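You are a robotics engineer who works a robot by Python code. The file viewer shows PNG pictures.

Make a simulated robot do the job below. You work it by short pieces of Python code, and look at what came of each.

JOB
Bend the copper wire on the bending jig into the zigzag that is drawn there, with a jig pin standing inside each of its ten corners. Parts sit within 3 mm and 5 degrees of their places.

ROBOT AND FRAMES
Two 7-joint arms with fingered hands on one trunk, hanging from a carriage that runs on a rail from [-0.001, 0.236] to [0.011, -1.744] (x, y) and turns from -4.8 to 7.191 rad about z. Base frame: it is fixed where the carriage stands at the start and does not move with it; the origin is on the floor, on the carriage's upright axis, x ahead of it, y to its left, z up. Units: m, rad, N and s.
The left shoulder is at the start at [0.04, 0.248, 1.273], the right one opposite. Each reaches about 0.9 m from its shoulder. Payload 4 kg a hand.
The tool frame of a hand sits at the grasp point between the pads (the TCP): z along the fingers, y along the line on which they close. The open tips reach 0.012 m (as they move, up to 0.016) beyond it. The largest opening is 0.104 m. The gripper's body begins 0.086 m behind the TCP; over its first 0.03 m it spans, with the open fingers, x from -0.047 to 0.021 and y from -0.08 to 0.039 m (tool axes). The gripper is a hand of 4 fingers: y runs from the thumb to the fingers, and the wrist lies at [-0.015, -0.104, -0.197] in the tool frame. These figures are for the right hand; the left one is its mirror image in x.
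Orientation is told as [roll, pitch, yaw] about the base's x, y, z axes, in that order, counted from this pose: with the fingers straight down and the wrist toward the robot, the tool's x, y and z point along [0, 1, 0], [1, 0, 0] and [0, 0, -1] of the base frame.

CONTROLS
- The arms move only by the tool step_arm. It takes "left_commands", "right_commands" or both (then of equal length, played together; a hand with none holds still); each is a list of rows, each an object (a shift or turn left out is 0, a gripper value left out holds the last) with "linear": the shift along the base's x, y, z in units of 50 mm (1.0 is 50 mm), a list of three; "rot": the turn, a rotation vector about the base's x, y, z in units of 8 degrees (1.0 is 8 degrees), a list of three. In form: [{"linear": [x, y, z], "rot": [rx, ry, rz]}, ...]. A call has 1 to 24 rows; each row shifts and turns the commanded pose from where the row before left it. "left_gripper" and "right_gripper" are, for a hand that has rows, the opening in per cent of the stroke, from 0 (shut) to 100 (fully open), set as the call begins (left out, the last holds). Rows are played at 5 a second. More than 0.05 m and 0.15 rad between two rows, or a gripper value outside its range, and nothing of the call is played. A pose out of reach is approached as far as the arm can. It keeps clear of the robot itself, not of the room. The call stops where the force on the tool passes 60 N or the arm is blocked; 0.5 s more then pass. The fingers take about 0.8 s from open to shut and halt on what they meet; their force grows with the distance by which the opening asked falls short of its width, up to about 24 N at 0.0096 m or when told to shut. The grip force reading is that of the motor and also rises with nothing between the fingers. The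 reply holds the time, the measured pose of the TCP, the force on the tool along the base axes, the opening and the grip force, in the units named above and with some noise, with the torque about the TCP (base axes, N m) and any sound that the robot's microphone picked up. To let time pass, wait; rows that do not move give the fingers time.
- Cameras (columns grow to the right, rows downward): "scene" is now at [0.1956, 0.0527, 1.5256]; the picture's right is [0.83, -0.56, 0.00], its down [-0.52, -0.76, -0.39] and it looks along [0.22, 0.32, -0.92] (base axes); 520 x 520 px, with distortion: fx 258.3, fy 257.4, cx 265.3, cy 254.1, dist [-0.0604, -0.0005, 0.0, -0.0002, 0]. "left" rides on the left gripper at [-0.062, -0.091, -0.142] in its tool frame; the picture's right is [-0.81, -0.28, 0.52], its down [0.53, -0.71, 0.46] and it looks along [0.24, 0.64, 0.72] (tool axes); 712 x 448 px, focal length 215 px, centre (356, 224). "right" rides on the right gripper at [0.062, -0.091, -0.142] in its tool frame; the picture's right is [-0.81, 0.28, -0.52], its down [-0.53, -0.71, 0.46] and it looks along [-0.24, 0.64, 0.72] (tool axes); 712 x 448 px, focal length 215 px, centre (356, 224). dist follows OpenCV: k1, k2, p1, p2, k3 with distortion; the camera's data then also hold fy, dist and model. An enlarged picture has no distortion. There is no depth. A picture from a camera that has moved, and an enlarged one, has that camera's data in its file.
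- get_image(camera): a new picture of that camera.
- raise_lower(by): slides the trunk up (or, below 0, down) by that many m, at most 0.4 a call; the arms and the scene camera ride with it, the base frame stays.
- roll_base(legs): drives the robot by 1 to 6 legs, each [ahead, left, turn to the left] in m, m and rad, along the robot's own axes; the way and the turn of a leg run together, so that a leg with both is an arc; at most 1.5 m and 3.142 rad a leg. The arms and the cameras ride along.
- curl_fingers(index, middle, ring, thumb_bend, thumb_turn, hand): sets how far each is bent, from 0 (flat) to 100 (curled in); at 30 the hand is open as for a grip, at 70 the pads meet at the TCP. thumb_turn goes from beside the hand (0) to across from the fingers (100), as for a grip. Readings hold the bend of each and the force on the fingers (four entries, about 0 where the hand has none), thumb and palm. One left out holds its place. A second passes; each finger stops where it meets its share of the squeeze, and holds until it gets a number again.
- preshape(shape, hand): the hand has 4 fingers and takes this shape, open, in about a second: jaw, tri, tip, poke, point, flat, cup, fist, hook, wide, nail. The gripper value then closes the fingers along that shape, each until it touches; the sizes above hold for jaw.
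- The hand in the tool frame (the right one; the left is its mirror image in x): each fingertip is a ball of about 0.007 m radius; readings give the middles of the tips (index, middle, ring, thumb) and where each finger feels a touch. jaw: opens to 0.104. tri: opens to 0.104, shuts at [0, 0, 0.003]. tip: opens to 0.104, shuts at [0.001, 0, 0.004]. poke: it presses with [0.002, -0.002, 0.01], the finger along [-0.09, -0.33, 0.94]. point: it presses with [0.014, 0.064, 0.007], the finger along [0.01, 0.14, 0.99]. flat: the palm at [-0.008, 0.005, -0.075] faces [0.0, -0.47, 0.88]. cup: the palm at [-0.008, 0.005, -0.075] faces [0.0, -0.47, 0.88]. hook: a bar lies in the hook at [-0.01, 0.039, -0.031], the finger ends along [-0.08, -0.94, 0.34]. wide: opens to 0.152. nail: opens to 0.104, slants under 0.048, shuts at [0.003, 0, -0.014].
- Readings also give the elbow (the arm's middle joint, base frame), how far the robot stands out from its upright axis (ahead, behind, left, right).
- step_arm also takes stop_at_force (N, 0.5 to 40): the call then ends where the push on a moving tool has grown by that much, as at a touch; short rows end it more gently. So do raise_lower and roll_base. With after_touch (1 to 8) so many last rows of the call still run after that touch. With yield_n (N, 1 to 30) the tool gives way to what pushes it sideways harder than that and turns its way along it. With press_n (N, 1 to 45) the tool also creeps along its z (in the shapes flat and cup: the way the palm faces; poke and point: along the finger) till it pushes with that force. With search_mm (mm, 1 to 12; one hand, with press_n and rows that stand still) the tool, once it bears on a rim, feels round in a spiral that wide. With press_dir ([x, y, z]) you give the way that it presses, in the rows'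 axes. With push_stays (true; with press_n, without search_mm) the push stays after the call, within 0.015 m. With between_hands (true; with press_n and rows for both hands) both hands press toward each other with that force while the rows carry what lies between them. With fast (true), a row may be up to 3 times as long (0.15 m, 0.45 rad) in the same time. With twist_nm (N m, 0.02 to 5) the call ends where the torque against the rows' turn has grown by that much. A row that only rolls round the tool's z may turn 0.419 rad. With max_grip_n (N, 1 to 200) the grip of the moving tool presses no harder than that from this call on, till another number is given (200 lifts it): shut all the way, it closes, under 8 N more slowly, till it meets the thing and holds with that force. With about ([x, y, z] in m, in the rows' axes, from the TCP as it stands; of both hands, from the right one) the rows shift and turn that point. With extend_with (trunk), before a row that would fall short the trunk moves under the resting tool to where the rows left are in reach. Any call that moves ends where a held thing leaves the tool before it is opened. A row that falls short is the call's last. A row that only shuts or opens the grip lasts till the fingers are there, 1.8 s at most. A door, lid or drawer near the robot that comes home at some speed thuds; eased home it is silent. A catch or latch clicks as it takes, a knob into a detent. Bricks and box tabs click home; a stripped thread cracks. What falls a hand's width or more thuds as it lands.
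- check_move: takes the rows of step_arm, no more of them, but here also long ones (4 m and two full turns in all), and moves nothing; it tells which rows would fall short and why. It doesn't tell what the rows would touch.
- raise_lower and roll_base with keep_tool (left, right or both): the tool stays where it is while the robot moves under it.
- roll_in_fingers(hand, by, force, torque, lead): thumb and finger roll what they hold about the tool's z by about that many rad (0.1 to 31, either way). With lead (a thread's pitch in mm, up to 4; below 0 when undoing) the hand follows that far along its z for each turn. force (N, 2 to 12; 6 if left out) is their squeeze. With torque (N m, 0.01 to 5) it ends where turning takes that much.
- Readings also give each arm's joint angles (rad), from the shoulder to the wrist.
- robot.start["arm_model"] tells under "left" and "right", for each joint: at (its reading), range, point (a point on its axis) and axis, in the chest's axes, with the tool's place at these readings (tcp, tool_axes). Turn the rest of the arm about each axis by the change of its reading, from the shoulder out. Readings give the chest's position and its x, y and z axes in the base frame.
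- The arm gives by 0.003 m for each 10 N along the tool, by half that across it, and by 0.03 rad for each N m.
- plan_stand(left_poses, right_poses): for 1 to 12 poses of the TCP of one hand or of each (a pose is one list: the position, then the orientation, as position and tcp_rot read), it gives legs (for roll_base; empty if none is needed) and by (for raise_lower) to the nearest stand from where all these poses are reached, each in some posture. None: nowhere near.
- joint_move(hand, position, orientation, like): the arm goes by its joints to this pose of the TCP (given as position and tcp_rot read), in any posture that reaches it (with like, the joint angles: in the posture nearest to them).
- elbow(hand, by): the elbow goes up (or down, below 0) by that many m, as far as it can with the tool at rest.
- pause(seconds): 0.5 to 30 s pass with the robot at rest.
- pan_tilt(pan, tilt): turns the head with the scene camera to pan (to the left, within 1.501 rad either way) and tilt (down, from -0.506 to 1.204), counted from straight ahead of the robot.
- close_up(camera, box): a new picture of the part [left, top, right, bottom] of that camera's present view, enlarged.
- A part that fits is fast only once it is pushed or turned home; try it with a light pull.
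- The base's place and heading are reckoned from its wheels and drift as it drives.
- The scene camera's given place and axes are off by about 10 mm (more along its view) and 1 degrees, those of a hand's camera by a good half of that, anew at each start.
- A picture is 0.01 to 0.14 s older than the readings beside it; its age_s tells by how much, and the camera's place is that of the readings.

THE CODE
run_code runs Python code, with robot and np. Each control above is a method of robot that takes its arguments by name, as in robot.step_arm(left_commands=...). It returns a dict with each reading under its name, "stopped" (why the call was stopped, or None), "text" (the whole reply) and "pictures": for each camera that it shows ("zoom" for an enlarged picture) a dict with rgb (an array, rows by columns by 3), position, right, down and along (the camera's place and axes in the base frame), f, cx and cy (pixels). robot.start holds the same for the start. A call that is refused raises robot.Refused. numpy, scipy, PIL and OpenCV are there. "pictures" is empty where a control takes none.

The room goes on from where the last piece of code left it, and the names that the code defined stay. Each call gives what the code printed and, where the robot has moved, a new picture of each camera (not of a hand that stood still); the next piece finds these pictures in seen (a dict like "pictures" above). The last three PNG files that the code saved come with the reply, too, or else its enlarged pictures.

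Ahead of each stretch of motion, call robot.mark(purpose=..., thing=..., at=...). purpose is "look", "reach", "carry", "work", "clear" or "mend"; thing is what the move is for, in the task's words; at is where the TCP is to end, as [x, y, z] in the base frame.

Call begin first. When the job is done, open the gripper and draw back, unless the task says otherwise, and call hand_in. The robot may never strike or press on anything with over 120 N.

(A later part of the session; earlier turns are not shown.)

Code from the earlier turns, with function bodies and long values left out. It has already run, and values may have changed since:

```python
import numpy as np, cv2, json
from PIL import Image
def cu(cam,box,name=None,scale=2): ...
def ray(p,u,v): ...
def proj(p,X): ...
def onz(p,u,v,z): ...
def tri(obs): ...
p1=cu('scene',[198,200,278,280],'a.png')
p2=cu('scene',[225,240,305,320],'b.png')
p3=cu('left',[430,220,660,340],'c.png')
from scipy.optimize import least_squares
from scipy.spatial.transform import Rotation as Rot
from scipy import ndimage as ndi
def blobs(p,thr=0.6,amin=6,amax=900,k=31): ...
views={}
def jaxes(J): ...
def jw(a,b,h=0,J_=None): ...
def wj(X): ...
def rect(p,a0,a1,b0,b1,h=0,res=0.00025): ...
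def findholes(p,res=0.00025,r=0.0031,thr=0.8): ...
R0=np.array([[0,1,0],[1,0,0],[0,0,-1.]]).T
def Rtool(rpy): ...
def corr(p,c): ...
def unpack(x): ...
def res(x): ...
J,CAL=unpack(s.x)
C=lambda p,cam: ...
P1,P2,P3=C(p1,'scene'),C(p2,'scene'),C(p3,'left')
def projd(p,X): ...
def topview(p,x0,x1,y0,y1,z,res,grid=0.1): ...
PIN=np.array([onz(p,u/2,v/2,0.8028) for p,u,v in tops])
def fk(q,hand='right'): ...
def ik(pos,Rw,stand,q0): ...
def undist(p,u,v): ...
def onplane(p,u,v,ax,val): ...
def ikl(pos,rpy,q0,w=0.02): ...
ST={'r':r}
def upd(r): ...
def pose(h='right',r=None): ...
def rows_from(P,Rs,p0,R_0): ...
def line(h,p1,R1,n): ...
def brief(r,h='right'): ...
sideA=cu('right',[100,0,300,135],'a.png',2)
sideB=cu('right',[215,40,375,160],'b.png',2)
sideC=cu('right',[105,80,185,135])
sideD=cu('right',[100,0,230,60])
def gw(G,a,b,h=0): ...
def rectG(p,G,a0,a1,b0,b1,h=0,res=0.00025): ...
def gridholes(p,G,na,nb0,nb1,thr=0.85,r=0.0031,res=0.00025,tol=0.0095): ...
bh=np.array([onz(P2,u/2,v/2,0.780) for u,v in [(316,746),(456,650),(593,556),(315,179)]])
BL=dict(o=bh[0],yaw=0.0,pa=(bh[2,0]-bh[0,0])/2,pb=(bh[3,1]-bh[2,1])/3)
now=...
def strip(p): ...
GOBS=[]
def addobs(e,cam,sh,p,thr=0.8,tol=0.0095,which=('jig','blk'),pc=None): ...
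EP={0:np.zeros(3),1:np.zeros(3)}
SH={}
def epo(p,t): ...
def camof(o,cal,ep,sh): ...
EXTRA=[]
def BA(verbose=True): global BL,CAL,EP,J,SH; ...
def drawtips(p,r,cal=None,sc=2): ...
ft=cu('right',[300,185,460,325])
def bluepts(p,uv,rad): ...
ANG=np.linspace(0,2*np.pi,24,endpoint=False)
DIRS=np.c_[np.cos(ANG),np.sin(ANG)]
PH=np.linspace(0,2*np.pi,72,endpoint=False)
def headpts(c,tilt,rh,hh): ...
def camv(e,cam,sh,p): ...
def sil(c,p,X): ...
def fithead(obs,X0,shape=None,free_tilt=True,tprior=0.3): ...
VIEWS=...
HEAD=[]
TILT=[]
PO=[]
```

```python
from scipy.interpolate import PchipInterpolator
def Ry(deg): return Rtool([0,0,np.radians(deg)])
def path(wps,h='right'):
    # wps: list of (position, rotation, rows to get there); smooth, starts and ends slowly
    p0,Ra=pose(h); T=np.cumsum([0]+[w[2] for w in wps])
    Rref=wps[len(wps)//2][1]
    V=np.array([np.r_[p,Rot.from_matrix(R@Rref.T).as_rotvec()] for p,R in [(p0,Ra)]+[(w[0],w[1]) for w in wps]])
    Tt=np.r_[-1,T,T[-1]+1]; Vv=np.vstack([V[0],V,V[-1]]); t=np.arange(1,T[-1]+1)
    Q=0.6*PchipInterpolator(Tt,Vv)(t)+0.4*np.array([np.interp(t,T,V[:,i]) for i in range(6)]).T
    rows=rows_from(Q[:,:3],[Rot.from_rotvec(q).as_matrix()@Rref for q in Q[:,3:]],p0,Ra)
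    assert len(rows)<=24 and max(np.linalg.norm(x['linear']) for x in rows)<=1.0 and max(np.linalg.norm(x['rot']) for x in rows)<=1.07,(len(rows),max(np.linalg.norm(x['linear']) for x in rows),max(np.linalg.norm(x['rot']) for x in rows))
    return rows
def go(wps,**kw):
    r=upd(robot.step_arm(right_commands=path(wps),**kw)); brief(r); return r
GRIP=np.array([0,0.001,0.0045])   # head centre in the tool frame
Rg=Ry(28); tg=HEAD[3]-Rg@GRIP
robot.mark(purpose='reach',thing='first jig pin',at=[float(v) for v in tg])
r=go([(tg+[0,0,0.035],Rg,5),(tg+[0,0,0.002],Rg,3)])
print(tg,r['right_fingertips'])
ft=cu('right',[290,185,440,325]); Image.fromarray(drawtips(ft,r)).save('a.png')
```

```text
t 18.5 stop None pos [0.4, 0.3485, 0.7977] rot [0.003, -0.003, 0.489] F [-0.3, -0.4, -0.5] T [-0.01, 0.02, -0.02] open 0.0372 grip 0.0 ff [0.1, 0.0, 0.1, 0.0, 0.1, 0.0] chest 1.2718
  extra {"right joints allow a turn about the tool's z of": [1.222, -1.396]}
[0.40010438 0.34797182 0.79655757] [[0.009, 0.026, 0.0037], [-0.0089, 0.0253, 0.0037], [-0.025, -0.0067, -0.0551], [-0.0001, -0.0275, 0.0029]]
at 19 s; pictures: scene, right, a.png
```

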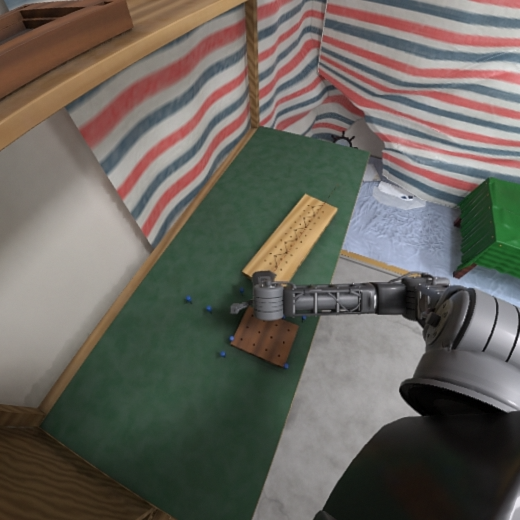

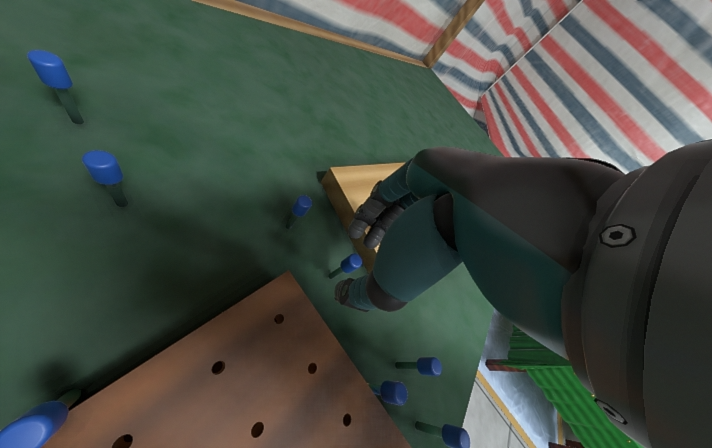

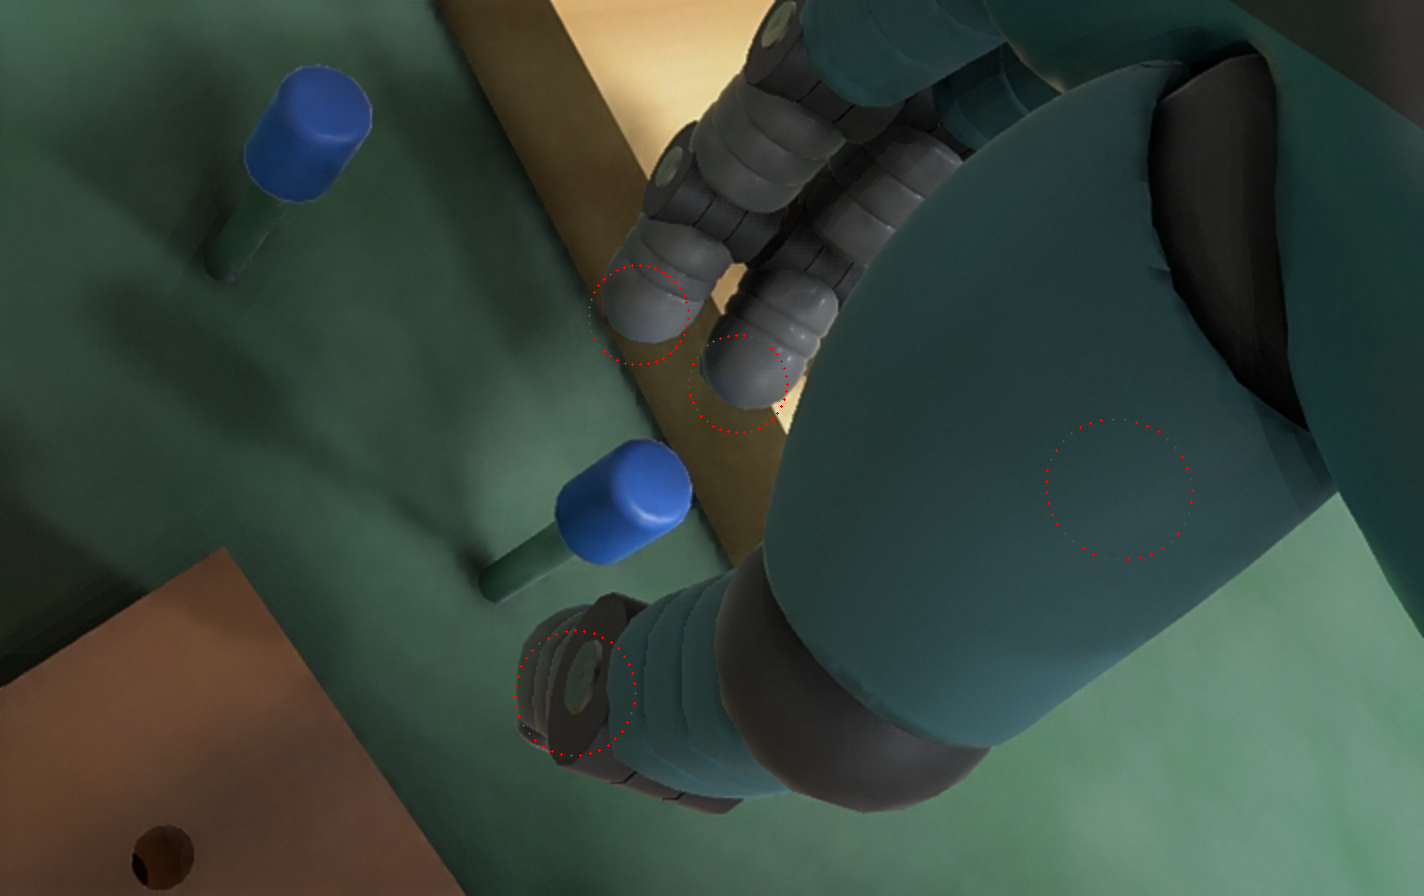

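```python
SHAPE=(0.0062,0.0164)
TILT=[np.zeros(2) for _ in range(10)]; TILT[4]=np.radians([-1.0,-12.3])
def headuv(c,p,X,tilt=(0,0),maxres=0.00025):
    h=sil(c,p,X)
    if h is None: return None
    m=(projd(c,headpts(X,tilt,*SHAPE))@DIRS.T).max(0); z=(X-c['position'])@c['along']
    A=np.c_[DIRS,np.ones(24)]; d=np.linalg.lstsq(A,h-m,rcond=None)[0]
    rs=np.std(h-m-A@d)*z/c['f']
    if rs>maxres or abs(d[2])*z/c['f']>0.0006: return None
    return projd(c,X)[0]+d[:2]
POBS=[]; FREE=list(range(10))
def addpins(e,cam,sh,p,ids=None):
    c=camv(e,cam,sh,p); got=[]
    for i in (FREE if ids is None else ids):
        uv=headuv(c,p,HEAD[i],TILT[i])
        if uv is not None: POBS.append(dict(e=e,cam=cam,sh=sh,p=strip(p),i=i,uv=uv)); got.append(i)
    return got
for v in VIEWS: addpins(*v)
def BA(verbose=True,last=5):
    global J,BL,CAL,EP,SH,HEAD
    shots=sorted({o['sh'] for o in GOBS+POBS},key=lambda s:(int(s[:-1]),s[-1]))
    def unp(x):
        g=lambda v:dict(o=v[0:3],yaw=v[3],pa=v[4],pb=v[5])
        return g(x[0:6]),g(x[6:12]),{'scene':x[12:18],'left':x[18:24],'right':x[24:30]},{0:x[30:33],1:x[33:36]},x[36:66].reshape(10,3),{s:x[66+6*i:72+6*i] for i,s in enumerate(shots)}
    pk=lambda G:np.r_[G['o'],G['yaw'],G['pa'],G['pb']]
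    x0=np.r_[pk(J),pk(BL),CAL['scene'],CAL['left'],CAL['right'],EP[0],EP[1],np.ravel(HEAD),np.concatenate([SH.get(s,np.zeros(6)) for s in shots])]
    byshot={s:[o for o in GOBS+POBS if o['sh']==s] for s in shots}
    def fshot(s,J_,B_,cal,ep,hd,sh):
        r=[]; c0=camof(byshot[s][0],cal,ep,sh)
        for o in byshot[s]:
            c=dict(o['p']); c.update({k:c0[k] for k in('position','right','down','along')})
            if 'G' in o:
                G=J_ if o['G']=='jig' else B_; X=gw(G,o['ij'][:,0]*G['pa'],o['ij'][:,1]*G['pb']); m=0.0001 if o['G']=='jig' else 0.00025
            else: X=hd[o['i']][None]; m=0.00012
            sig=np.maximum(0.3,m*c['f']/((X-c['position'])@c['along']))[:,None]
            r.append(((projd(c,X)-o['uv'])/sig).ravel())
        r.append(sh[s]/(np.array([.0004]*3+[.0012]*3) if s[-1]!='s' else np.array([.0007]*3+[.0015]*3)))
        return np.concatenate(r)
    def fpr(J_,B_,cal,ep,hd,sh):
        pr=[cal['scene']/np.array([.007,.007,.012,.012,.012,.012])]+[cal[h]/np.array([.004,.004,.006,.007,.007,.007]) for h in('left','right')]
        pr+=[ep[0]/[.02,.02,.03],ep[1]/[.02,.02,.03]]
        up=[i for i in range(10) if i!=4]; pr.append((hd[up,2]-hd[up,2].mean())/0.0001)
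        for fn in EXTRA: pr.append(fn(J_,B_,cal,hd))
        return np.concatenate(pr)
    def f(x):
        u=unp(x); return np.concatenate([fshot(s,*u) for s in shots]+[fpr(*u)])
    u=unp(x0); ns=[len(fshot(s,*u)) for s in shots]; N=len(f(x0))
    def jac(x):
        f0=f(x); Jm=np.zeros((N,len(x)))
        for k in range(66):
            xx=x.copy(); xx[k]+=1e-6; Jm[:,k]=(f(xx)-f0)/1e-6
        for k in range(6):
            xx=x.copy(); xx[66+k::6]+=1e-6; d=(f(xx)-f0)/1e-6; a=0
            for i,n in enumerate(ns): Jm[a:a+n,66+6*i+k]=d[a:a+n]; a+=n
        return Jm
    s=least_squares(f,x0,jac=jac,x_scale=0.003,loss='soft_l1',f_scale=2.0,max_nfev=8)
    J,BL,CAL,EP,HEAD,SH=unp(s.x); HEAD=list(HEAD); sd=np.sqrt(np.diag(np.linalg.inv(s.jac.T@s.jac)))
    if verbose:
        print('J',np.round(pk(J),5),'sd mm',np.round(sd[:6]*1000,2),'headz',round(HEAD[3][2],4))
        for i,k in enumerate(CAL):
            if k!='left': print(k,np.round(CAL[k]*1000,2),'sd',np.round(sd[12+6*i:18+6*i]*1000,2))
        print('rms',round(np.sqrt(np.mean(s.fun**2)),2),{k:np.round(v*1000,1).tolist() for k,v in list(SH.items())[-last:]})
NS=[2]
def shot(boxes,pins=True,grids=('jig','blk')):
    NS[0]+=1; sh='%dr'%NS[0]; out=[]
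    for bx in boxes:
        p=cu('right',bx); out.append(p)
        n=addobs(2,'right',sh,p,which=grids,tol=0.005); g=addpins(2,'right',sh,p) if pins else []
        print(sh,bx,'holes',n,'pins',g)
    return out
ps=shot([[270,185,400,300],[10,35,150,215],[360,345,490,448],[190,290,370,448]])
BA()
pos,R=pose(); print('head in tool',np.round(R.T@(HEAD[3]-pos)*1000,2))
Image.fromarray(drawtips(ft,r)).save('a.png')
```

```text
3r [270, 185, 400, 300] holes 0 pins [2, 3]
3r [10, 35, 150, 215] holes 0 pins [0, 1]
3r [360, 345, 490, 448] holes 0 pins [6, 7]
3r [190, 290, 370, 448] holes 4 pins []
J [ 0.52463  0.34803  0.78134 -0.18198  0.03507  0.02189] sd mm [1.47 1.53 3.76 4.03 0.14 0.09] headz 0.7922
scene [  0.52  -7.1  -13.68   1.02   2.23   9.8 ] sd [1.28 1.88 3.44 1.33 2.21 3.66]
right [ 4.06  2.25 -0.69  1.15  2.04 -1.9 ] sd [1.73 1.8  2.76 2.16 1.97 2.95]
rms 0.48 {'0s': [-0.0, -0.1, -0.0, 0.4, 0.0, 0.1], '1r': [-0.1, 0.1, 0.1, 0.1, -0.6, 0.4], '2r': [-0.5, 0.2, 0.6, 0.1, 0.5, -0.1], '2s': [-0.1, 0.1, -0.2, -0.3, 0.1, -0.0], '3r': [1.2, -0.4, -1.3, 0.2, 0.0, -0.1]}
head in tool [-0.54  0.79  5.5 ]
at 19 s; pictures: a.png
```

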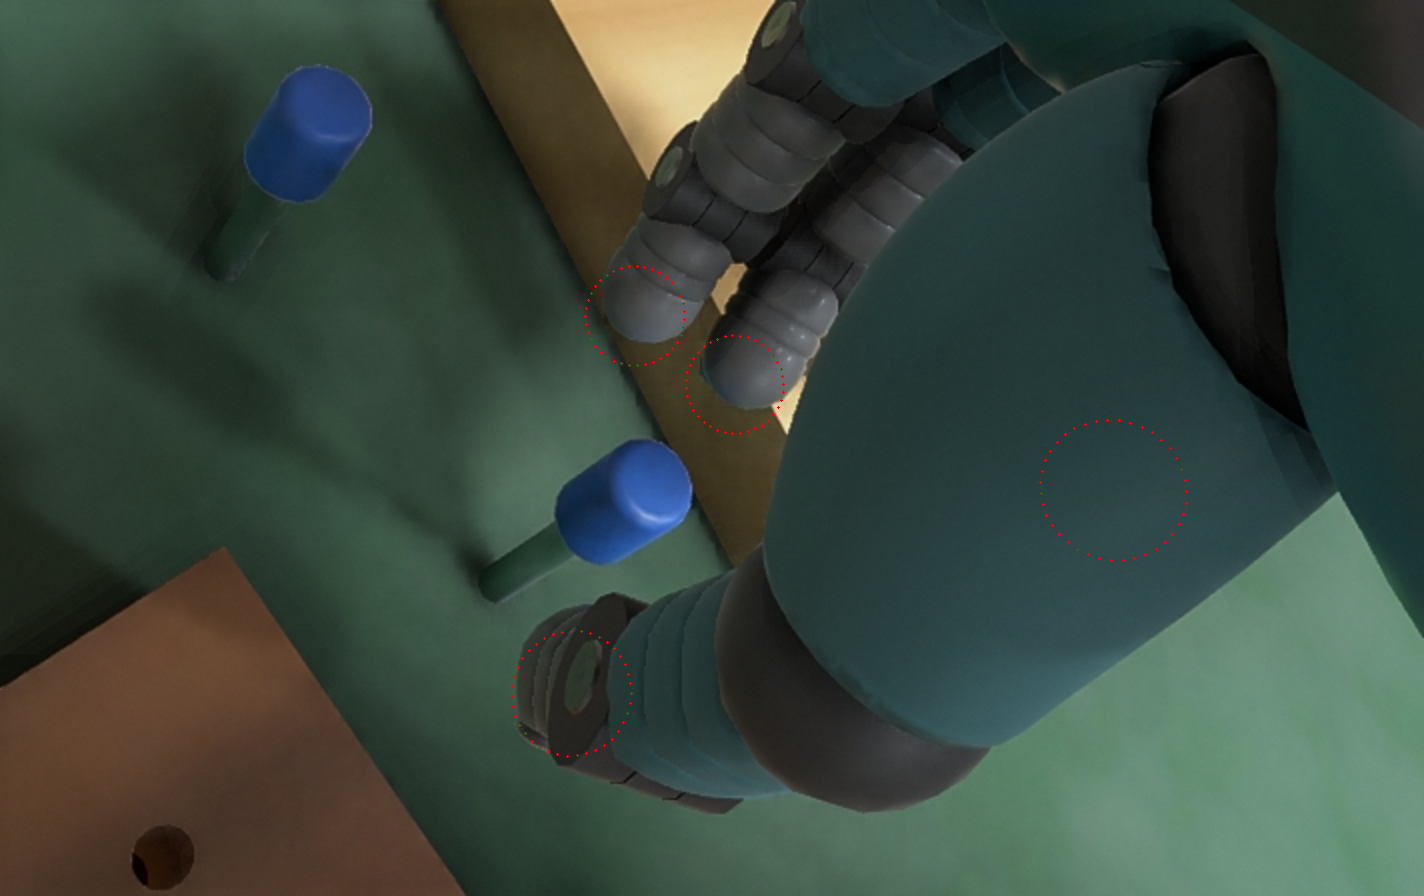

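```python
f2=cu('right',[290,185,440,325]); g=robot.get_image(camera='right'); f3=cu('right',[290,185,440,325])
print(g.keys()); 
for p in (ft,ps[0],f2,g['pictures']['right'],f3): print(p['position'],p['along'],p['age_s'])
for p in (ft,f2,f3):
    c=C(p,'right'); print(headuv(c,p,HEAD[3]),projd(c,HEAD[3]),headuv(c,p,HEAD[2]))
```

```text
dict_keys(['stopped', 'text', 'taken', 'pictures'])
[0.2896 0.3617 0.9389] [ 0.6832  0.0878 -0.725 ] 0.071
[0.2896 0.3617 0.9389] [ 0.6832  0.0878 -0.725 ] 0.071
[0.2896 0.3617 0.9389] [ 0.6832  0.0878 -0.725 ] 0.071
[0.2896 0.3617 0.9389] [ 0.6832  0.0878 -0.725 ] 0.071
[0.2896 0.3617 0.9389] [ 0.6832  0.0878 -0.725 ] 0.071
[311.47920236 250.92736556] [[315.86432541 250.27373741]] [153.4101263   67.10922342]
[311.44441334 250.91844466] [[315.86432541 250.27373741]] [153.40491797  67.13349558]
[311.4259972  250.90792779] [[315.86432541 250.27373741]] [153.44165005  67.13107838]
at 19 s; pictures: 066_zoom.png, 068_zoom.png
```

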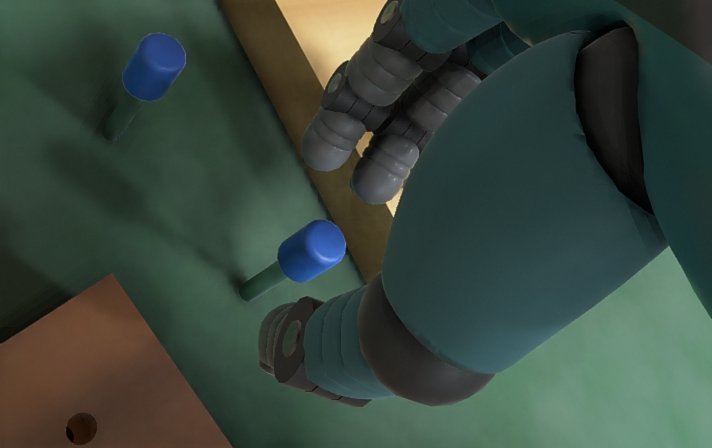

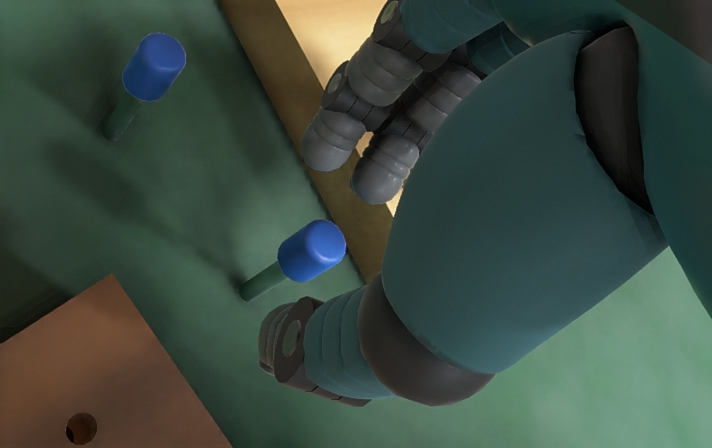

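```python
pos,R=pose(); tg=HEAD[3]-R@np.array([0,0.002,0.004])
print(np.round((tg-pos)*1000,2))
r=go([(tg,R,1),(tg,R,2)],right_gripper=0,max_grip_n=7)
print(r['right_fingertips'],r['right_bend']); print(r['text'][-900:])
ft=cu('right',[305,215,395,305]); Image.fromarray(drawtips(ft,r)).save('a.png')
```

```text
[-0.81 -1.04 -1.5 ]
t 19.6 stop None pos [0.4005, 0.3462, 0.7957] rot [0.003, -0.003, 0.489] F [0.2, 0.0, -0.9] T [-0.03, 0.03, 0.0] open 0.0077 grip 0.0 ff [0.0, 0.1, 0.0, 0.1, 0.0, 0.1] chest 1.2718
  extra {'left_mean force': [0.13, 0.06, 0.37], 'right_mean force': [-0.22, 0.14, -0.04], "right joints allow a turn about the tool's z of": [1.222, -1.396]}
[[0.0096, 0.0108, 0.0046], [-0.0093, 0.0113, 0.0036], [-0.025, -0.0067, -0.0551], [0.0009, -0.0131, 0.0031]] [66.0, 66.0, 95.0, 66.0, 100.0]
57]
right_tcp_rot: [0.003, -0.003, 0.489]
right_contact_force: [0.2, 0.0, -0.9]
right_mean force: [-0.22, 0.14, -0.04]
right_torque: [-0.03, 0.03, 0.0]
right_opening: 0.0077
right_gripper_force: 0.0
right_shape: tri
right_bend: [66.0, 66.0, 95.0, 66.0, 100.0]
right_finger forces: [0.0, 0.1, 0.0, 0.1, 0.0, 0.1]
right_fingertips: [[0.0096, 0.0108, 0.0046], [-0.0093, 0.0113, 0.0036], [-0.025, -0.0067, -0.0551], [0.0009, -0.0131, 0.0031]]
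right_joint angles: [-0.126, 0.714, -0.449, 2.061, -0.086, -1.539, 1.525]
right_elbow: [0.4468, -0.0384, 1.0157]
right joints allow a turn about the tool's z of: [1.222, -1.396]
trunk travel left (down, up): [-0.474, 0.289]
robot x, y, heading: [-0.0004, 0.0129, 1.368]
stands out: [0.448, 0.332, 0.525, 0.532]
chest position: [-0.0014, 0.0163, 1.2718]
chest axes: [[0.2043, 0.9789, 0.0], [-0.9789, 0.2043, 0.0], [0.0, 0.0, 1.0]]
head pan, tilt: [-0.949, 0.998]
at 20 s; pictures: scene, right, a.png
```

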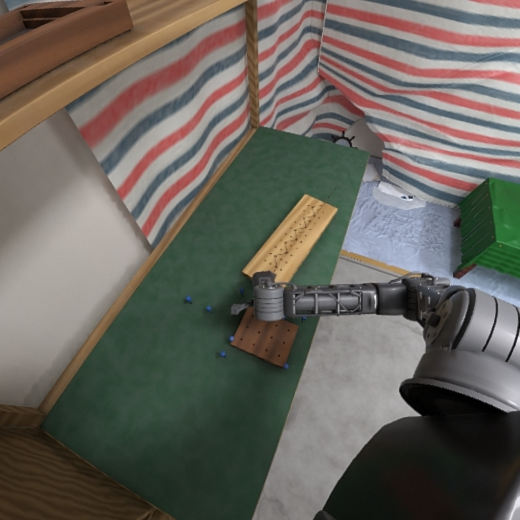

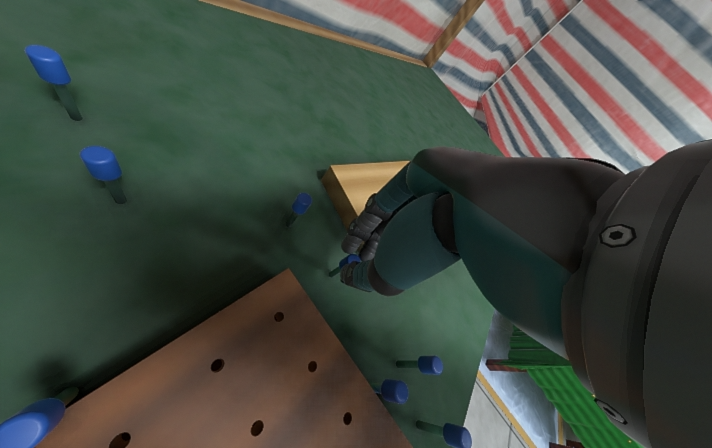

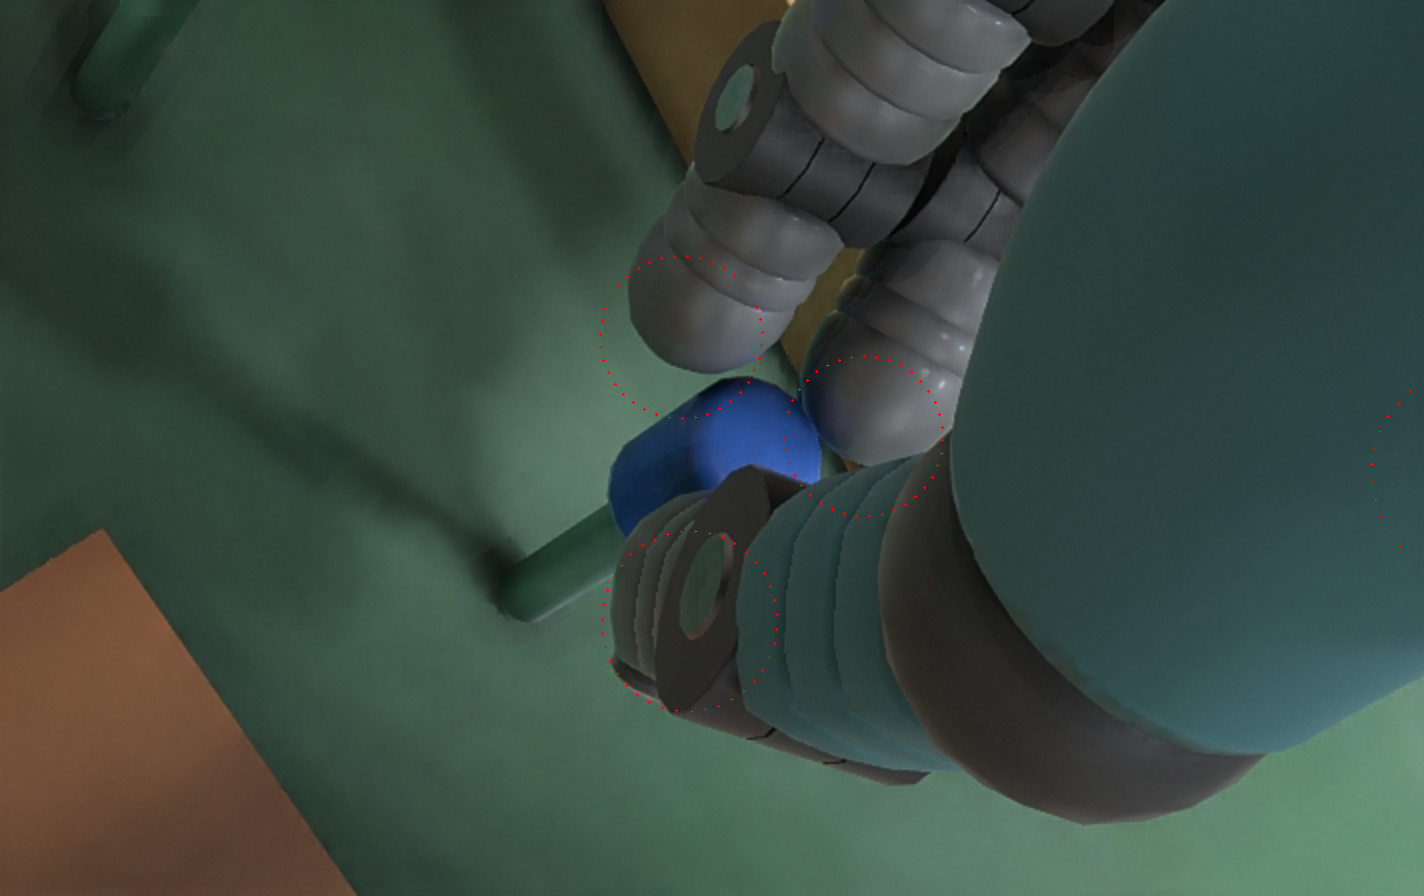

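```python
r=upd(robot.pause(seconds=0.5)); brief(r); print(r['right_fingertips'],r['right_bend'],r['chest position'])
print([k for k in r if k not in robot.start])
ft=cu('right',[305,215,395,305]); Image.fromarray(drawtips(ft,r)).save('a.png'); print(ft['position'],ft['age_s'])
```

```text
t 20.2 stop None pos [0.4002, 0.3474, 0.7975] rot [0.003, -0.003, 0.489] F [0.3, -1.4, 3.5] T [0.0, 0.0, -0.01] open 0.0009 grip 5.5 ff [1.5, 1.1, 0.0, 0.1, 3.6, 0.0] chest 1.2718
  extra {'left_mean force': [0.07, -0.13, 0.18], 'right_mean force': [-0.07, 0.1, 0.97], 'right_touch': [[0.0047, 0.0001, 0.0059], [-0.0044, 0.0047, 0.0107], None, [0.0009, -0.0049, 0.0067]]}
[[0.0092, 0.0025, 0.0035], [-0.0083, 0.0075, 0.0032], [-0.0248, -0.0077, -0.0567], [0.0001, -0.0073, 0.0019]] [70.0, 70.0, 96.0, 68.0, 100.0] [-0.0014, 0.0163, 1.2718]
['left_mean force', 'right_mean force', 'right_touch']
[0.2902 0.3599 0.9384] 0.068
at 20 s; pictures: scene, right, a.png
```

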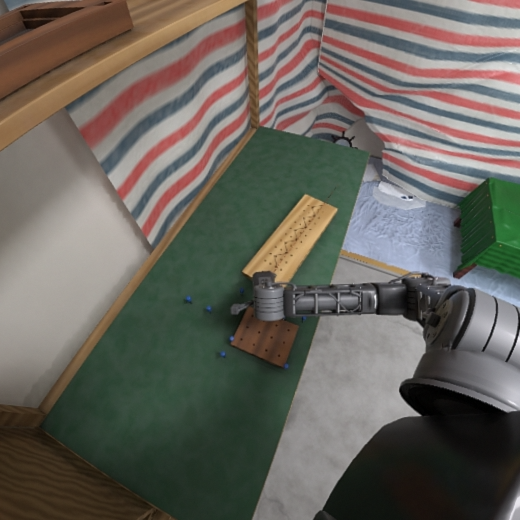

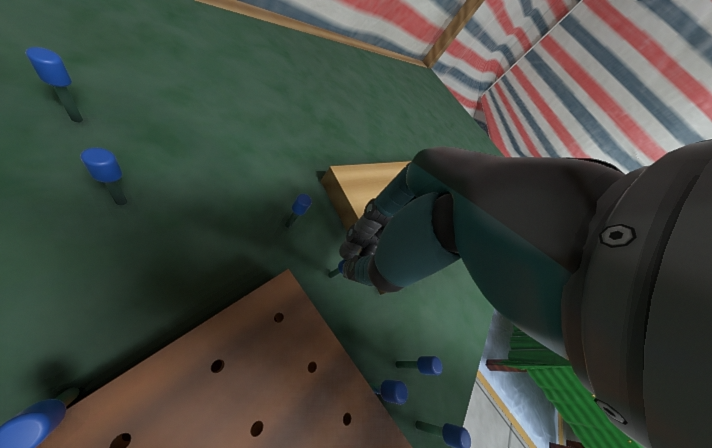

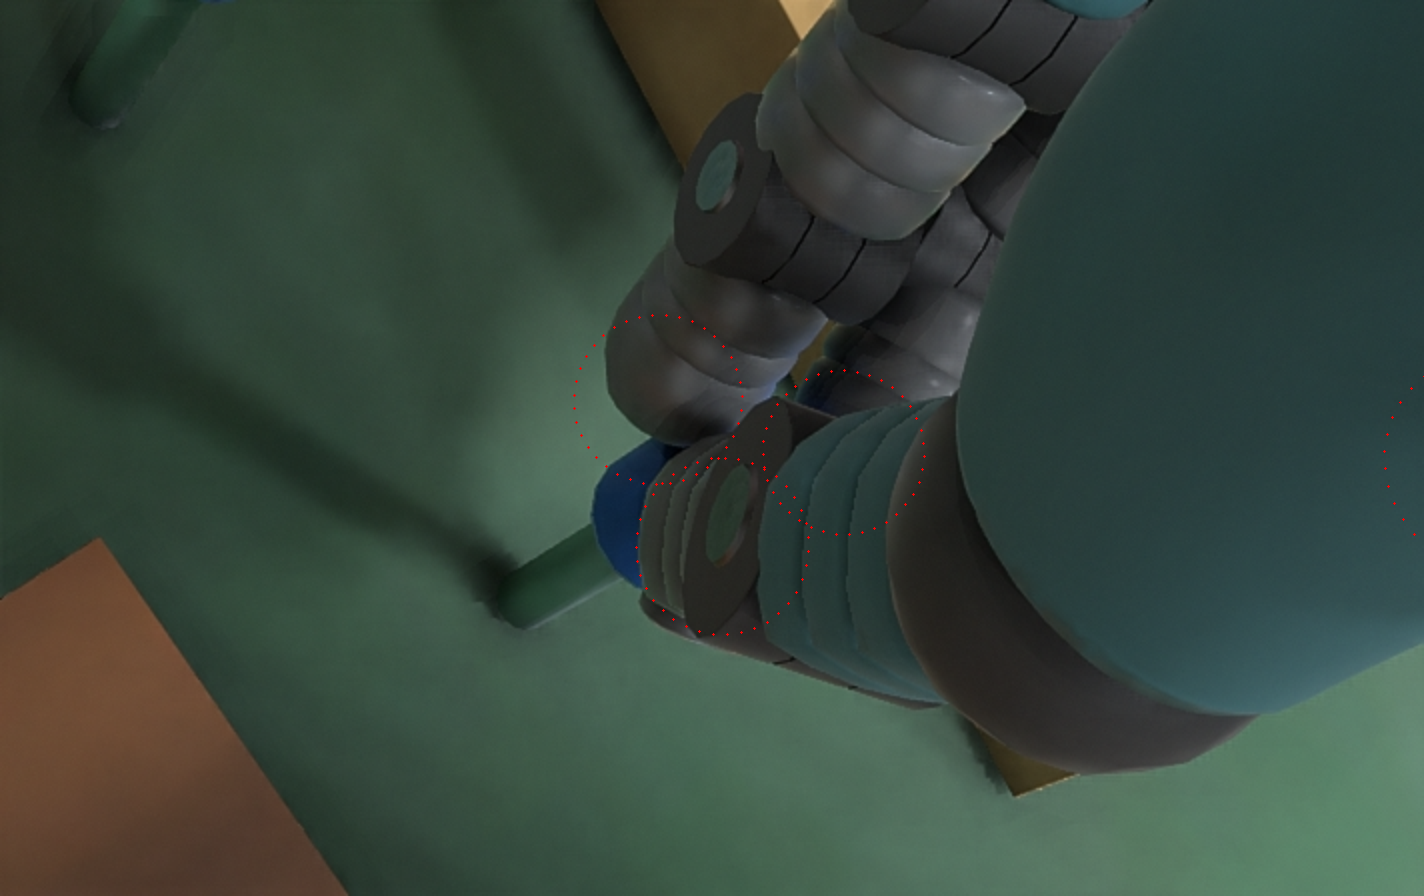

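```python
ftc=ft
im=robot.start['pictures']['right']['rgb']
Image.fromarray(im[170:370,300:420]).resize((120*6,200*6),Image.BICUBIC).save('a.png')
CAMN=np.array([0.062,-0.091,-0.142])
p0=robot.start['pictures']['right']; pos0,Rr0=pose('right',robot.start)
CAMT=dict(position=Rr0.T@(p0['position']-pos0),right=Rr0.T@p0['right'],down=Rr0.T@p0['down'],along=Rr0.T@p0['along']); print(CAMT)
def toolcam(p,cal):
    c=dict(CAMT); c.update(f=p['f'],cx=p['cx'],cy=p['cy']); c['position']=CAMN; return corr(c,cal)
TIPOBS=[(strip(f2),[0.009,0.026,0.0037],(652/2,295/2)),(strip(f2),[-0.0089,0.0253,0.0037],(750/2,362/2)),(strip(ftc),[0.0092,0.0025,0.0035],(688/2,362/2))]
def ex_tips(J_,B_,cal,hd):
    return np.concatenate([(projd(toolcam(p,cal['right']),np.array(X))[0]-uv)/(p['f']*0.0012/0.18) for p,X,uv in TIPOBS])
def ex_touch(J_,B_,cal,hd): return np.array([(hd[3][2]-0.7815)/0.002])
EXTRA[:]=[ex_touch]; BA(); print(np.round(ex_tips(J,BL,CAL,HEAD)*1.2,2))
EXTRA[:]=[ex_tips]; BA(); print(np.round(ex_tips(J,BL,CAL,HEAD)*1.2,2))
EXTRA[:]=[ex_tips,ex_touch]; BA(); print(np.round(ex_tips(J,BL,CAL,HEAD)*1.2,2))
pos,R=pose(); print('head in tool',np.round(R.T@(HEAD[3]-pos)*1000,2))
print(projd(toolcam(p0,CAL['right']),np.array(robot.start['right_fingertips'])))
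```

```text
{'position': array([ 0.06357043, -0.09416927, -0.14166954]), 'right': array([-0.81106425,  0.27620531, -0.51566566]), 'down': array([-0.53316856, -0.71177782,  0.4572454 ]), 'along': array([-0.24078594,  0.64580889,  0.7244957 ])}
J [ 0.52814  0.3492   0.77195 -0.18379  0.03544  0.02213] sd mm [1.2  1.4  1.93 3.93 0.1  0.07] headz 0.7831
scene [ -0.41  -5.12 -13.12   1.52   2.95  11.29] sd [1.26 1.46 2.73 1.33 2.14 3.59]
right [ 1.04  4.14  4.94  0.76  2.22 -0.36] sd [1.18 1.27 1.67 2.1  1.93 2.88]
rms 0.44 {'0s': [-0.1, 0.0, 0.2, 0.4, -0.3, 0.1], '1r': [-0.1, 0.1, 0.2, -0.4, -0.7, 0.2], '2r': [-0.3, 0.4, 0.8, -0.2, 1.0, -0.1], '2s': [0.1, -0.1, -0.2, -0.4, 0.3, 0.1], '3r': [0.2, -0.3, -0.5, 0.7, -0.4, 0.1]}
[-0.93  1.31 -0.36  1.79 -1.07  2.12]
J [ 0.5276   0.34844  0.77082 -0.1841   0.0354   0.0221 ] sd mm [1.26 0.87 1.81 3.43 0.11 0.07] headz 0.782
scene [ -0.34  -3.94 -11.51   1.45   3.13  11.46] sd [1.25 1.12 2.39 1.33 1.92 3.2 ]
right [ 0.4   5.48  5.64  0.57  2.4  -0.17] sd [0.64 0.72 1.71 1.85 1.68 2.56]
rms 0.44 {'0s': [-0.2, -0.0, 0.2, 0.5, -0.4, 0.1], '1r': [-0.1, 0.1, 0.1, -0.3, -0.7, 0.2], '2r': [-0.5, 0.3, 0.7, -0.2, 0.9, -0.1], '2s': [0.2, -0.0, -0.3, -0.5, 0.5, 0.1], '3r': [0.4, -0.4, -0.5, 0.9, -0.3, 0.1]}
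[-0.34  0.02  0.27  0.55 -0.46  0.79]
J [ 0.52771  0.34845  0.77061 -0.18418  0.03541  0.02211] sd mm [1.09 0.87 1.36 3.4  0.1  0.07] headz 0.7818
scene [ -0.32  -3.92 -11.43   1.45   3.16  11.54] sd [1.25 1.11 2.35 1.33 1.91 3.17]
right [ 0.36  5.52  5.81  0.53  2.43 -0.12] sd [0.6  0.69 1.4  1.83 1.67 2.53]
rms 0.44 {'0s': [-0.2, -0.0, 0.2, 0.5, -0.4, 0.1], '1r': [-0.1, 0.1, 0.1, -0.3, -0.7, 0.2], '2r': [-0.5, 0.3, 0.7, -0.2, 0.9, -0.1], '2s': [0.2, -0.0, -0.3, -0.5, 0.5, 0.1], '3r': [0.3, -0.4, -0.5, 0.9, -0.3, 0.1]}
[-0.31 -0.02  0.31  0.52 -0.43  0.77]
head in tool [ 0.2   3.01 15.75]
[[367.83319801 207.52843075]
 [380.50198714 217.10759414]
 [396.02948402 224.30641657]
 [330.17567295 337.86569846]]
at 20 s; pictures: a.png
```

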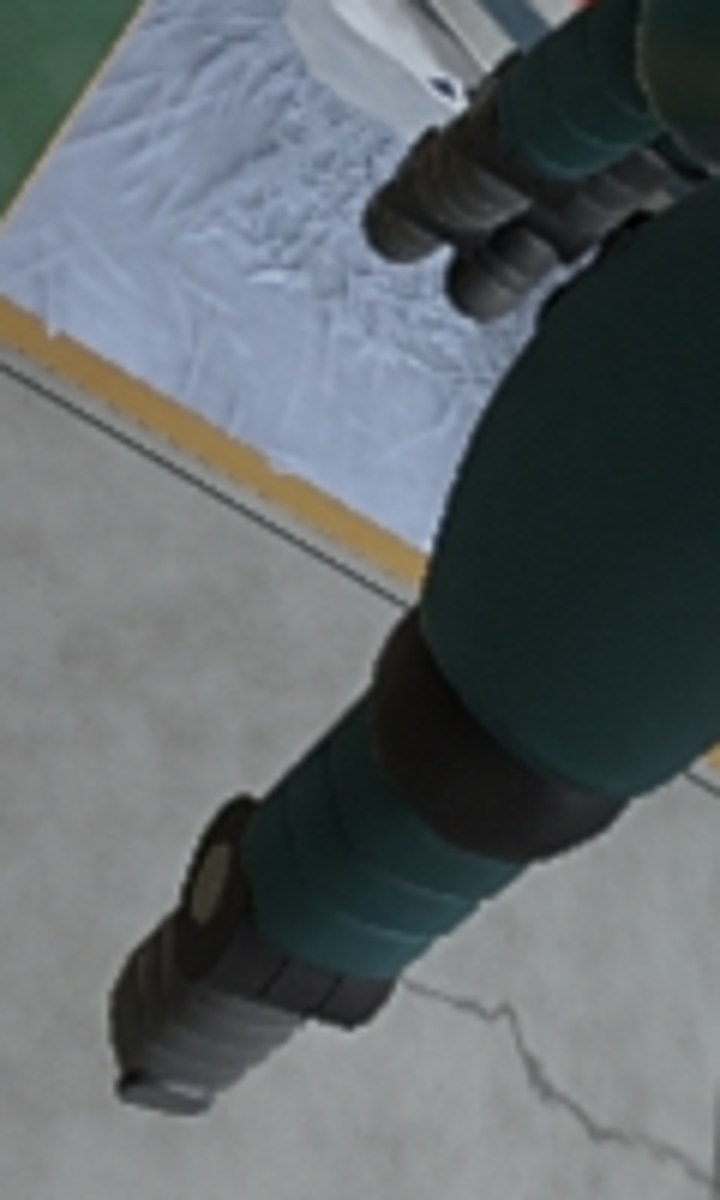

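```python
for p,pos,rot in [(p0,robot.start['right_position'],robot.start['right_tcp_rot']),(sideA,[0.4038,-0.041,0.8843],[0.006,0.001,0.962]),(now['r1'],[0.3995,0.348,0.8856],[0.002,0.002,0.958]),(f2,[0.4,0.3485,0.7977],[0.003,-0.003,0.489]),(ftc,r['right_position'],r['right_tcp_rot'])]:
    R=Rtool(rot); print(np.round(R.T@(p['position']-pos)*1000,1),np.round(R.T@p['along'],4),np.round(R.T@p['right'],4))
pl=robot.start['pictures']['left']; pos,R=pose('left',robot.start); print(np.round(R.T@(pl['position']-pos)*1000,1))
```

```text
[  63.6  -94.2 -141.7] [-0.2408  0.6458  0.7245] [-0.8111  0.2762 -0.5157]
[  65.3  -90.3 -142.6] [-0.2455  0.6441  0.7244] [-0.8098  0.2745 -0.5185]
[  63.2  -89.7 -141.7] [-0.2411  0.6452  0.725 ] [-0.8109  0.2765 -0.5158]
[  63.9  -90.8 -141.3] [-0.2456  0.6422  0.7262] [-0.8099  0.2758 -0.5177]
[  63.1  -90.8 -141. ] [-0.243   0.6436  0.7258] [-0.8111  0.2756 -0.5159]
[ -62.8  -90.4 -143. ]
at 20 s; pictures: none, as the robot has not moved
```

```python
al=np.array([-0.2432,0.6442,0.7252]);rt=np.array([-0.8106,0.2757,-0.5167]); U,_,Vt=np.linalg.svd(np.c_[rt,np.cross(al,rt),al]); RCT=U@Vt
CAMT=dict(position=CAMN,right=RCT[:,0],down=RCT[:,1],along=RCT[:,2])
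def tcp_of(p):
    U,_,Vt=np.linalg.svd(np.c_[p['right'],p['down'],p['along']]); R=(U@Vt)@RCT.T
    return p['position']-R@CAMN,R
def campose():
    return tcp_of(robot.get_image(camera='right')['pictures']['right'])
CMD={}
def pose(h='right',r=None):
    if r is None and h=='right' and CMD: return CMD['p'].copy(),CMD['R'].copy()
    r=r or ST['r']; return np.array(r[h+'_position']),Rtool(r[h+'_tcp_rot'])
def rpy(R): return Rot.from_matrix(R@R0.T).as_euler('xyz')
def go(wps,**kw):
    r=upd(robot.step_arm(right_commands=path(wps),**kw)); brief(r)
    CMD['p'],CMD['R']=np.array(wps[-1][0],float),wps[-1][1]
    p=r['pictures'].get('right'); cp,cR=tcp_of(p) if p else campose(); ST['cp']=(cp,cR)
    print('   cam-cmd mm',np.round((cp-CMD['p'])*1000,1),'mrad',np.round(Rot.from_matrix(cR@CMD['R'].T).as_rotvec()*1000,1),'read-cmd',np.round((r['right_position']-CMD['p'])*1000,1))
    return r
BA(False)
cp,cR=tcp_of(ftc); print(cp,rpy(cR),tcp_of(f2)[0],np.round(cR.T@(HEAD[3]-cp)*1000,2))
CMD.update(p=cp-[0,0,0.0005],R=cR)
Rg=Ry(28); tg=HEAD[3]-Rg@np.array([0,0.001,0.0035])
robot.mark(purpose='mend',thing='first jig pin (grip was too high)',at=[float(v) for v in tg])
r=go([(CMD['p'],Rg,2),(tg,Rg,3),(tg,Rg,1)],right_gripper=24)
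ft=cu('right',[305,215,395,305]); 
def drawtips(p,r,sc=2):
    c=toolcam(p,CAL['right']); im=np.array(Image.fromarray(p['rgb']).resize((712*sc,448*sc),Image.BICUBIC))
    for X in np.array(r['right_fingertips']):
        d=X-c['position']; d/=np.linalg.norm(d); e1=np.cross(d,[0,0,1]);e1/=np.linalg.norm(e1);e2=np.cross(d,e1)
        for a in np.linspace(0,6.283,40):
            u,v=projd(c,X+0.007*(np.cos(a)*e1+np.sin(a)*e2))[0]; cv2.circle(im,(int((u+.5)*sc),int((v+.5)*sc)),1,(255,0,0),-1)
    return im
Image.fromarray(drawtips(ft,r)).save('a.png')
```

```text
[0.39969875 0.34848149 0.79638366] [ 0.00372948 -0.00234622  0.48848948] [0.3990624  0.34972128 0.79690179] [-0.64  3.06 14.51]
t 21.9 stop None pos [0.4028, 0.3468, 0.7865] rot [-0.004, -0.001, 0.489] F [-0.6, -0.2, -0.1] T [0.01, 0.02, -0.01] open 0.0261 grip 0.0 ff [0.0, 0.0, 0.0, 0.0, 0.0, 0.1] chest 1.2718
  extra {"right joints allow a turn about the tool's z of": [1.222, -1.396]}
   cam-cmd mm [ 0.  -1.7  0.9] mrad [-3.8 -3.8 -1.2] read-cmd [ 1.  -2.1  1.1]
at 22 s; pictures: scene, right, a.png
```

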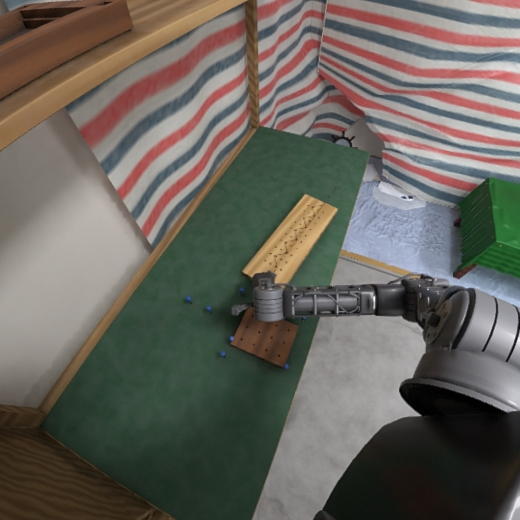

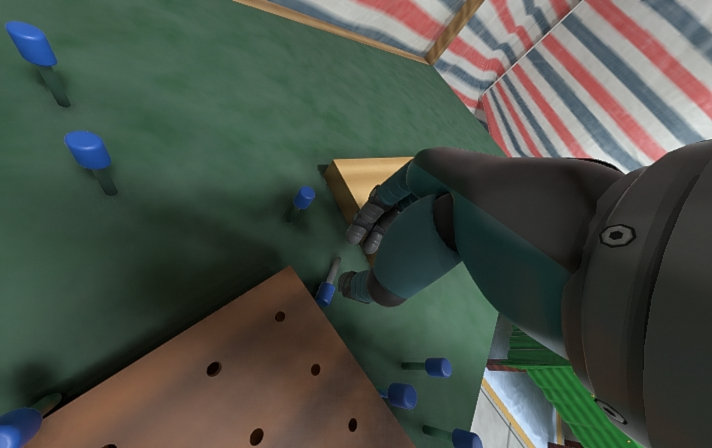

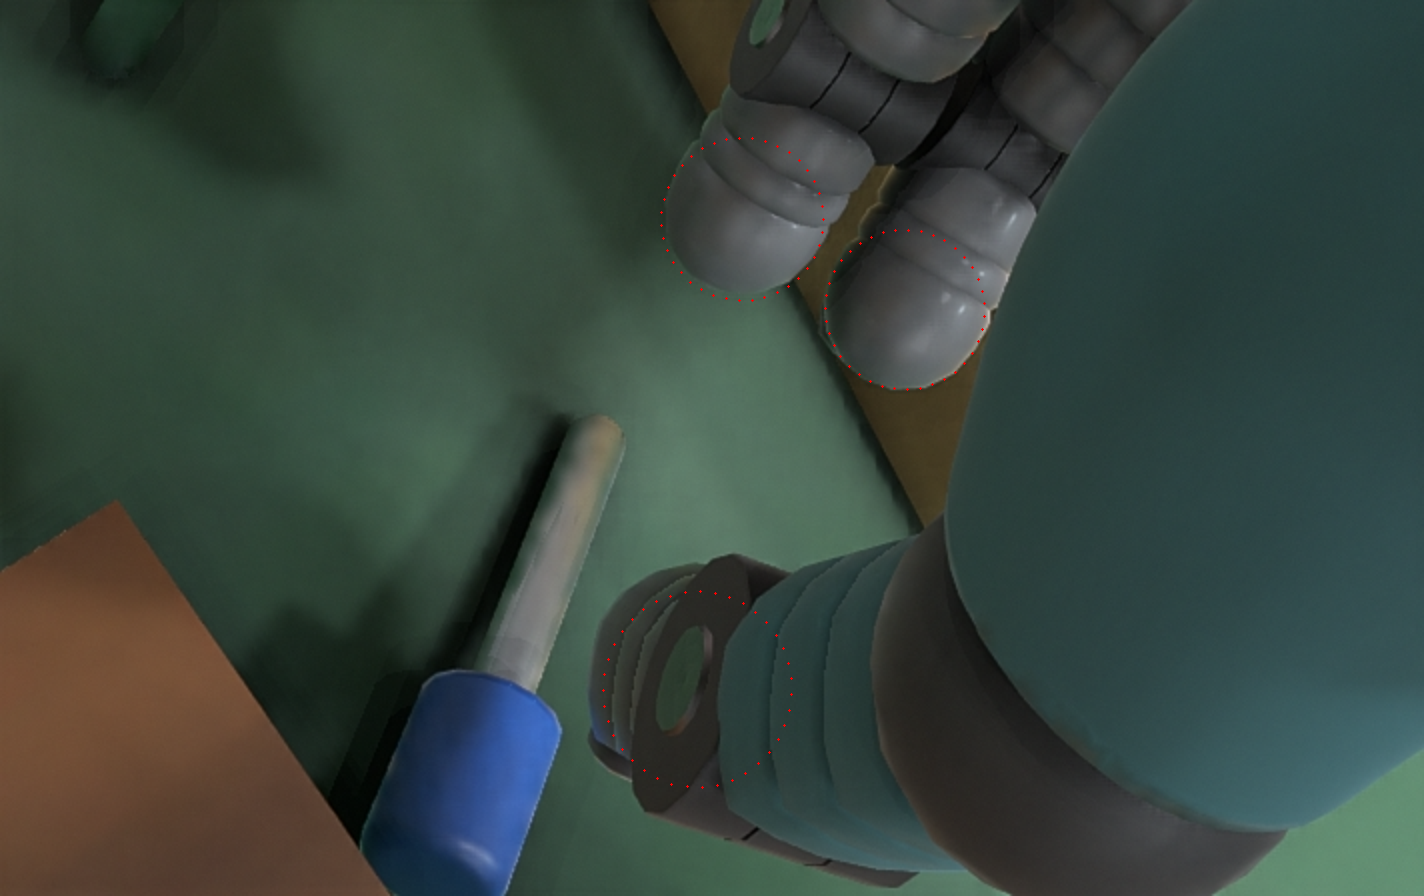

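```python
FREE.remove(3)
ps=shot([[270,175,400,310],[0,15,150,205],[365,345,495,448],[190,290,370,448]])
BA()
for i in range(10): print(i,np.round(HEAD[i],4))
c=camv(2,'right','4r',ft); ZT=HEAD[2][2]-0.0405; print('table z',ZT)
print('fallen head',onz(c,462/2,785/2,ZT+0.0055),'tip',onz(c,598/2,425/2,ZT+0.003))
print('foot 2',tri([(camv(2,'right','4r',ft),112/2,55/2),(camv(1,'right','1r',sideB),497/2,258/2),(camv(0,'scene','0s',p1),724/2,436/2)]))
print('block',BL)
```

```text
4r [270, 175, 400, 310] holes 0 pins [2]
4r [0, 15, 150, 205] holes 0 pins [0, 1]
4r [365, 345, 495, 448] holes 0 pins [6, 7]
4r [190, 290, 370, 448] holes 4 pins []
J [ 0.52765  0.34883  0.77077 -0.18354  0.03541  0.02211] sd mm [1.03 0.87 1.36 3.34 0.1  0.06] headz 0.7819
scene [ -0.34  -4.12 -11.65   1.48   2.79  10.99] sd [1.23 1.09 2.26 1.33 1.88 3.13]
right [-0.06  5.12  5.64  0.93  2.1  -0.67] sd [0.6  0.68 1.38 1.8  1.64 2.49]
rms 0.46 {'1r': [0.0, 0.1, 0.1, -0.3, -0.6, 0.2], '2r': [-0.1, 0.4, 0.8, -0.2, 1.0, 0.0], '2s': [0.2, 0.0, -0.3, -0.5, 0.4, 0.1], '3r': [0.6, -0.2, -0.5, 0.7, -0.2, 0.2], '4r': [-1.3, -0.2, 0.0, 0.2, -0.4, -0.4]}
0 [0.3016 0.5582 0.7819]
1 [0.2984 0.4812 0.7819]
2 [0.3955 0.4141 0.7819]
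3 [0.4027 0.3494 0.7819]
4 [0.2435 0.3738 0.7817]
5 [0.1941 0.3764 0.7819]
6 [0.3675 0.2595 0.7819]
7 [0.4064 0.2433 0.7819]
8 [0.388  0.1992 0.7819]
9 [0.2348 0.1991 0.7819]
table z 0.741389708078051
fallen head [0.38054129 0.33999383 0.74688971] tip [0.41517037 0.35828357 0.74438971]
foot 2 (array([0.39559209, 0.41400203, 0.74210977]), [np.float64(0.0002), np.float64(0.0002), np.float64(0.0003)])
block {'o': array([0.25661609, 0.22855273, 0.76717939]), 'yaw': np.float64(0.008206298800749292), 'pa': np.float64(0.04003868414805998), 'pb': np.float64(0.04005032901980848)}
at 22 s; pictures: 080_zoom.png, 081_zoom.png, 082_zoom.png
```

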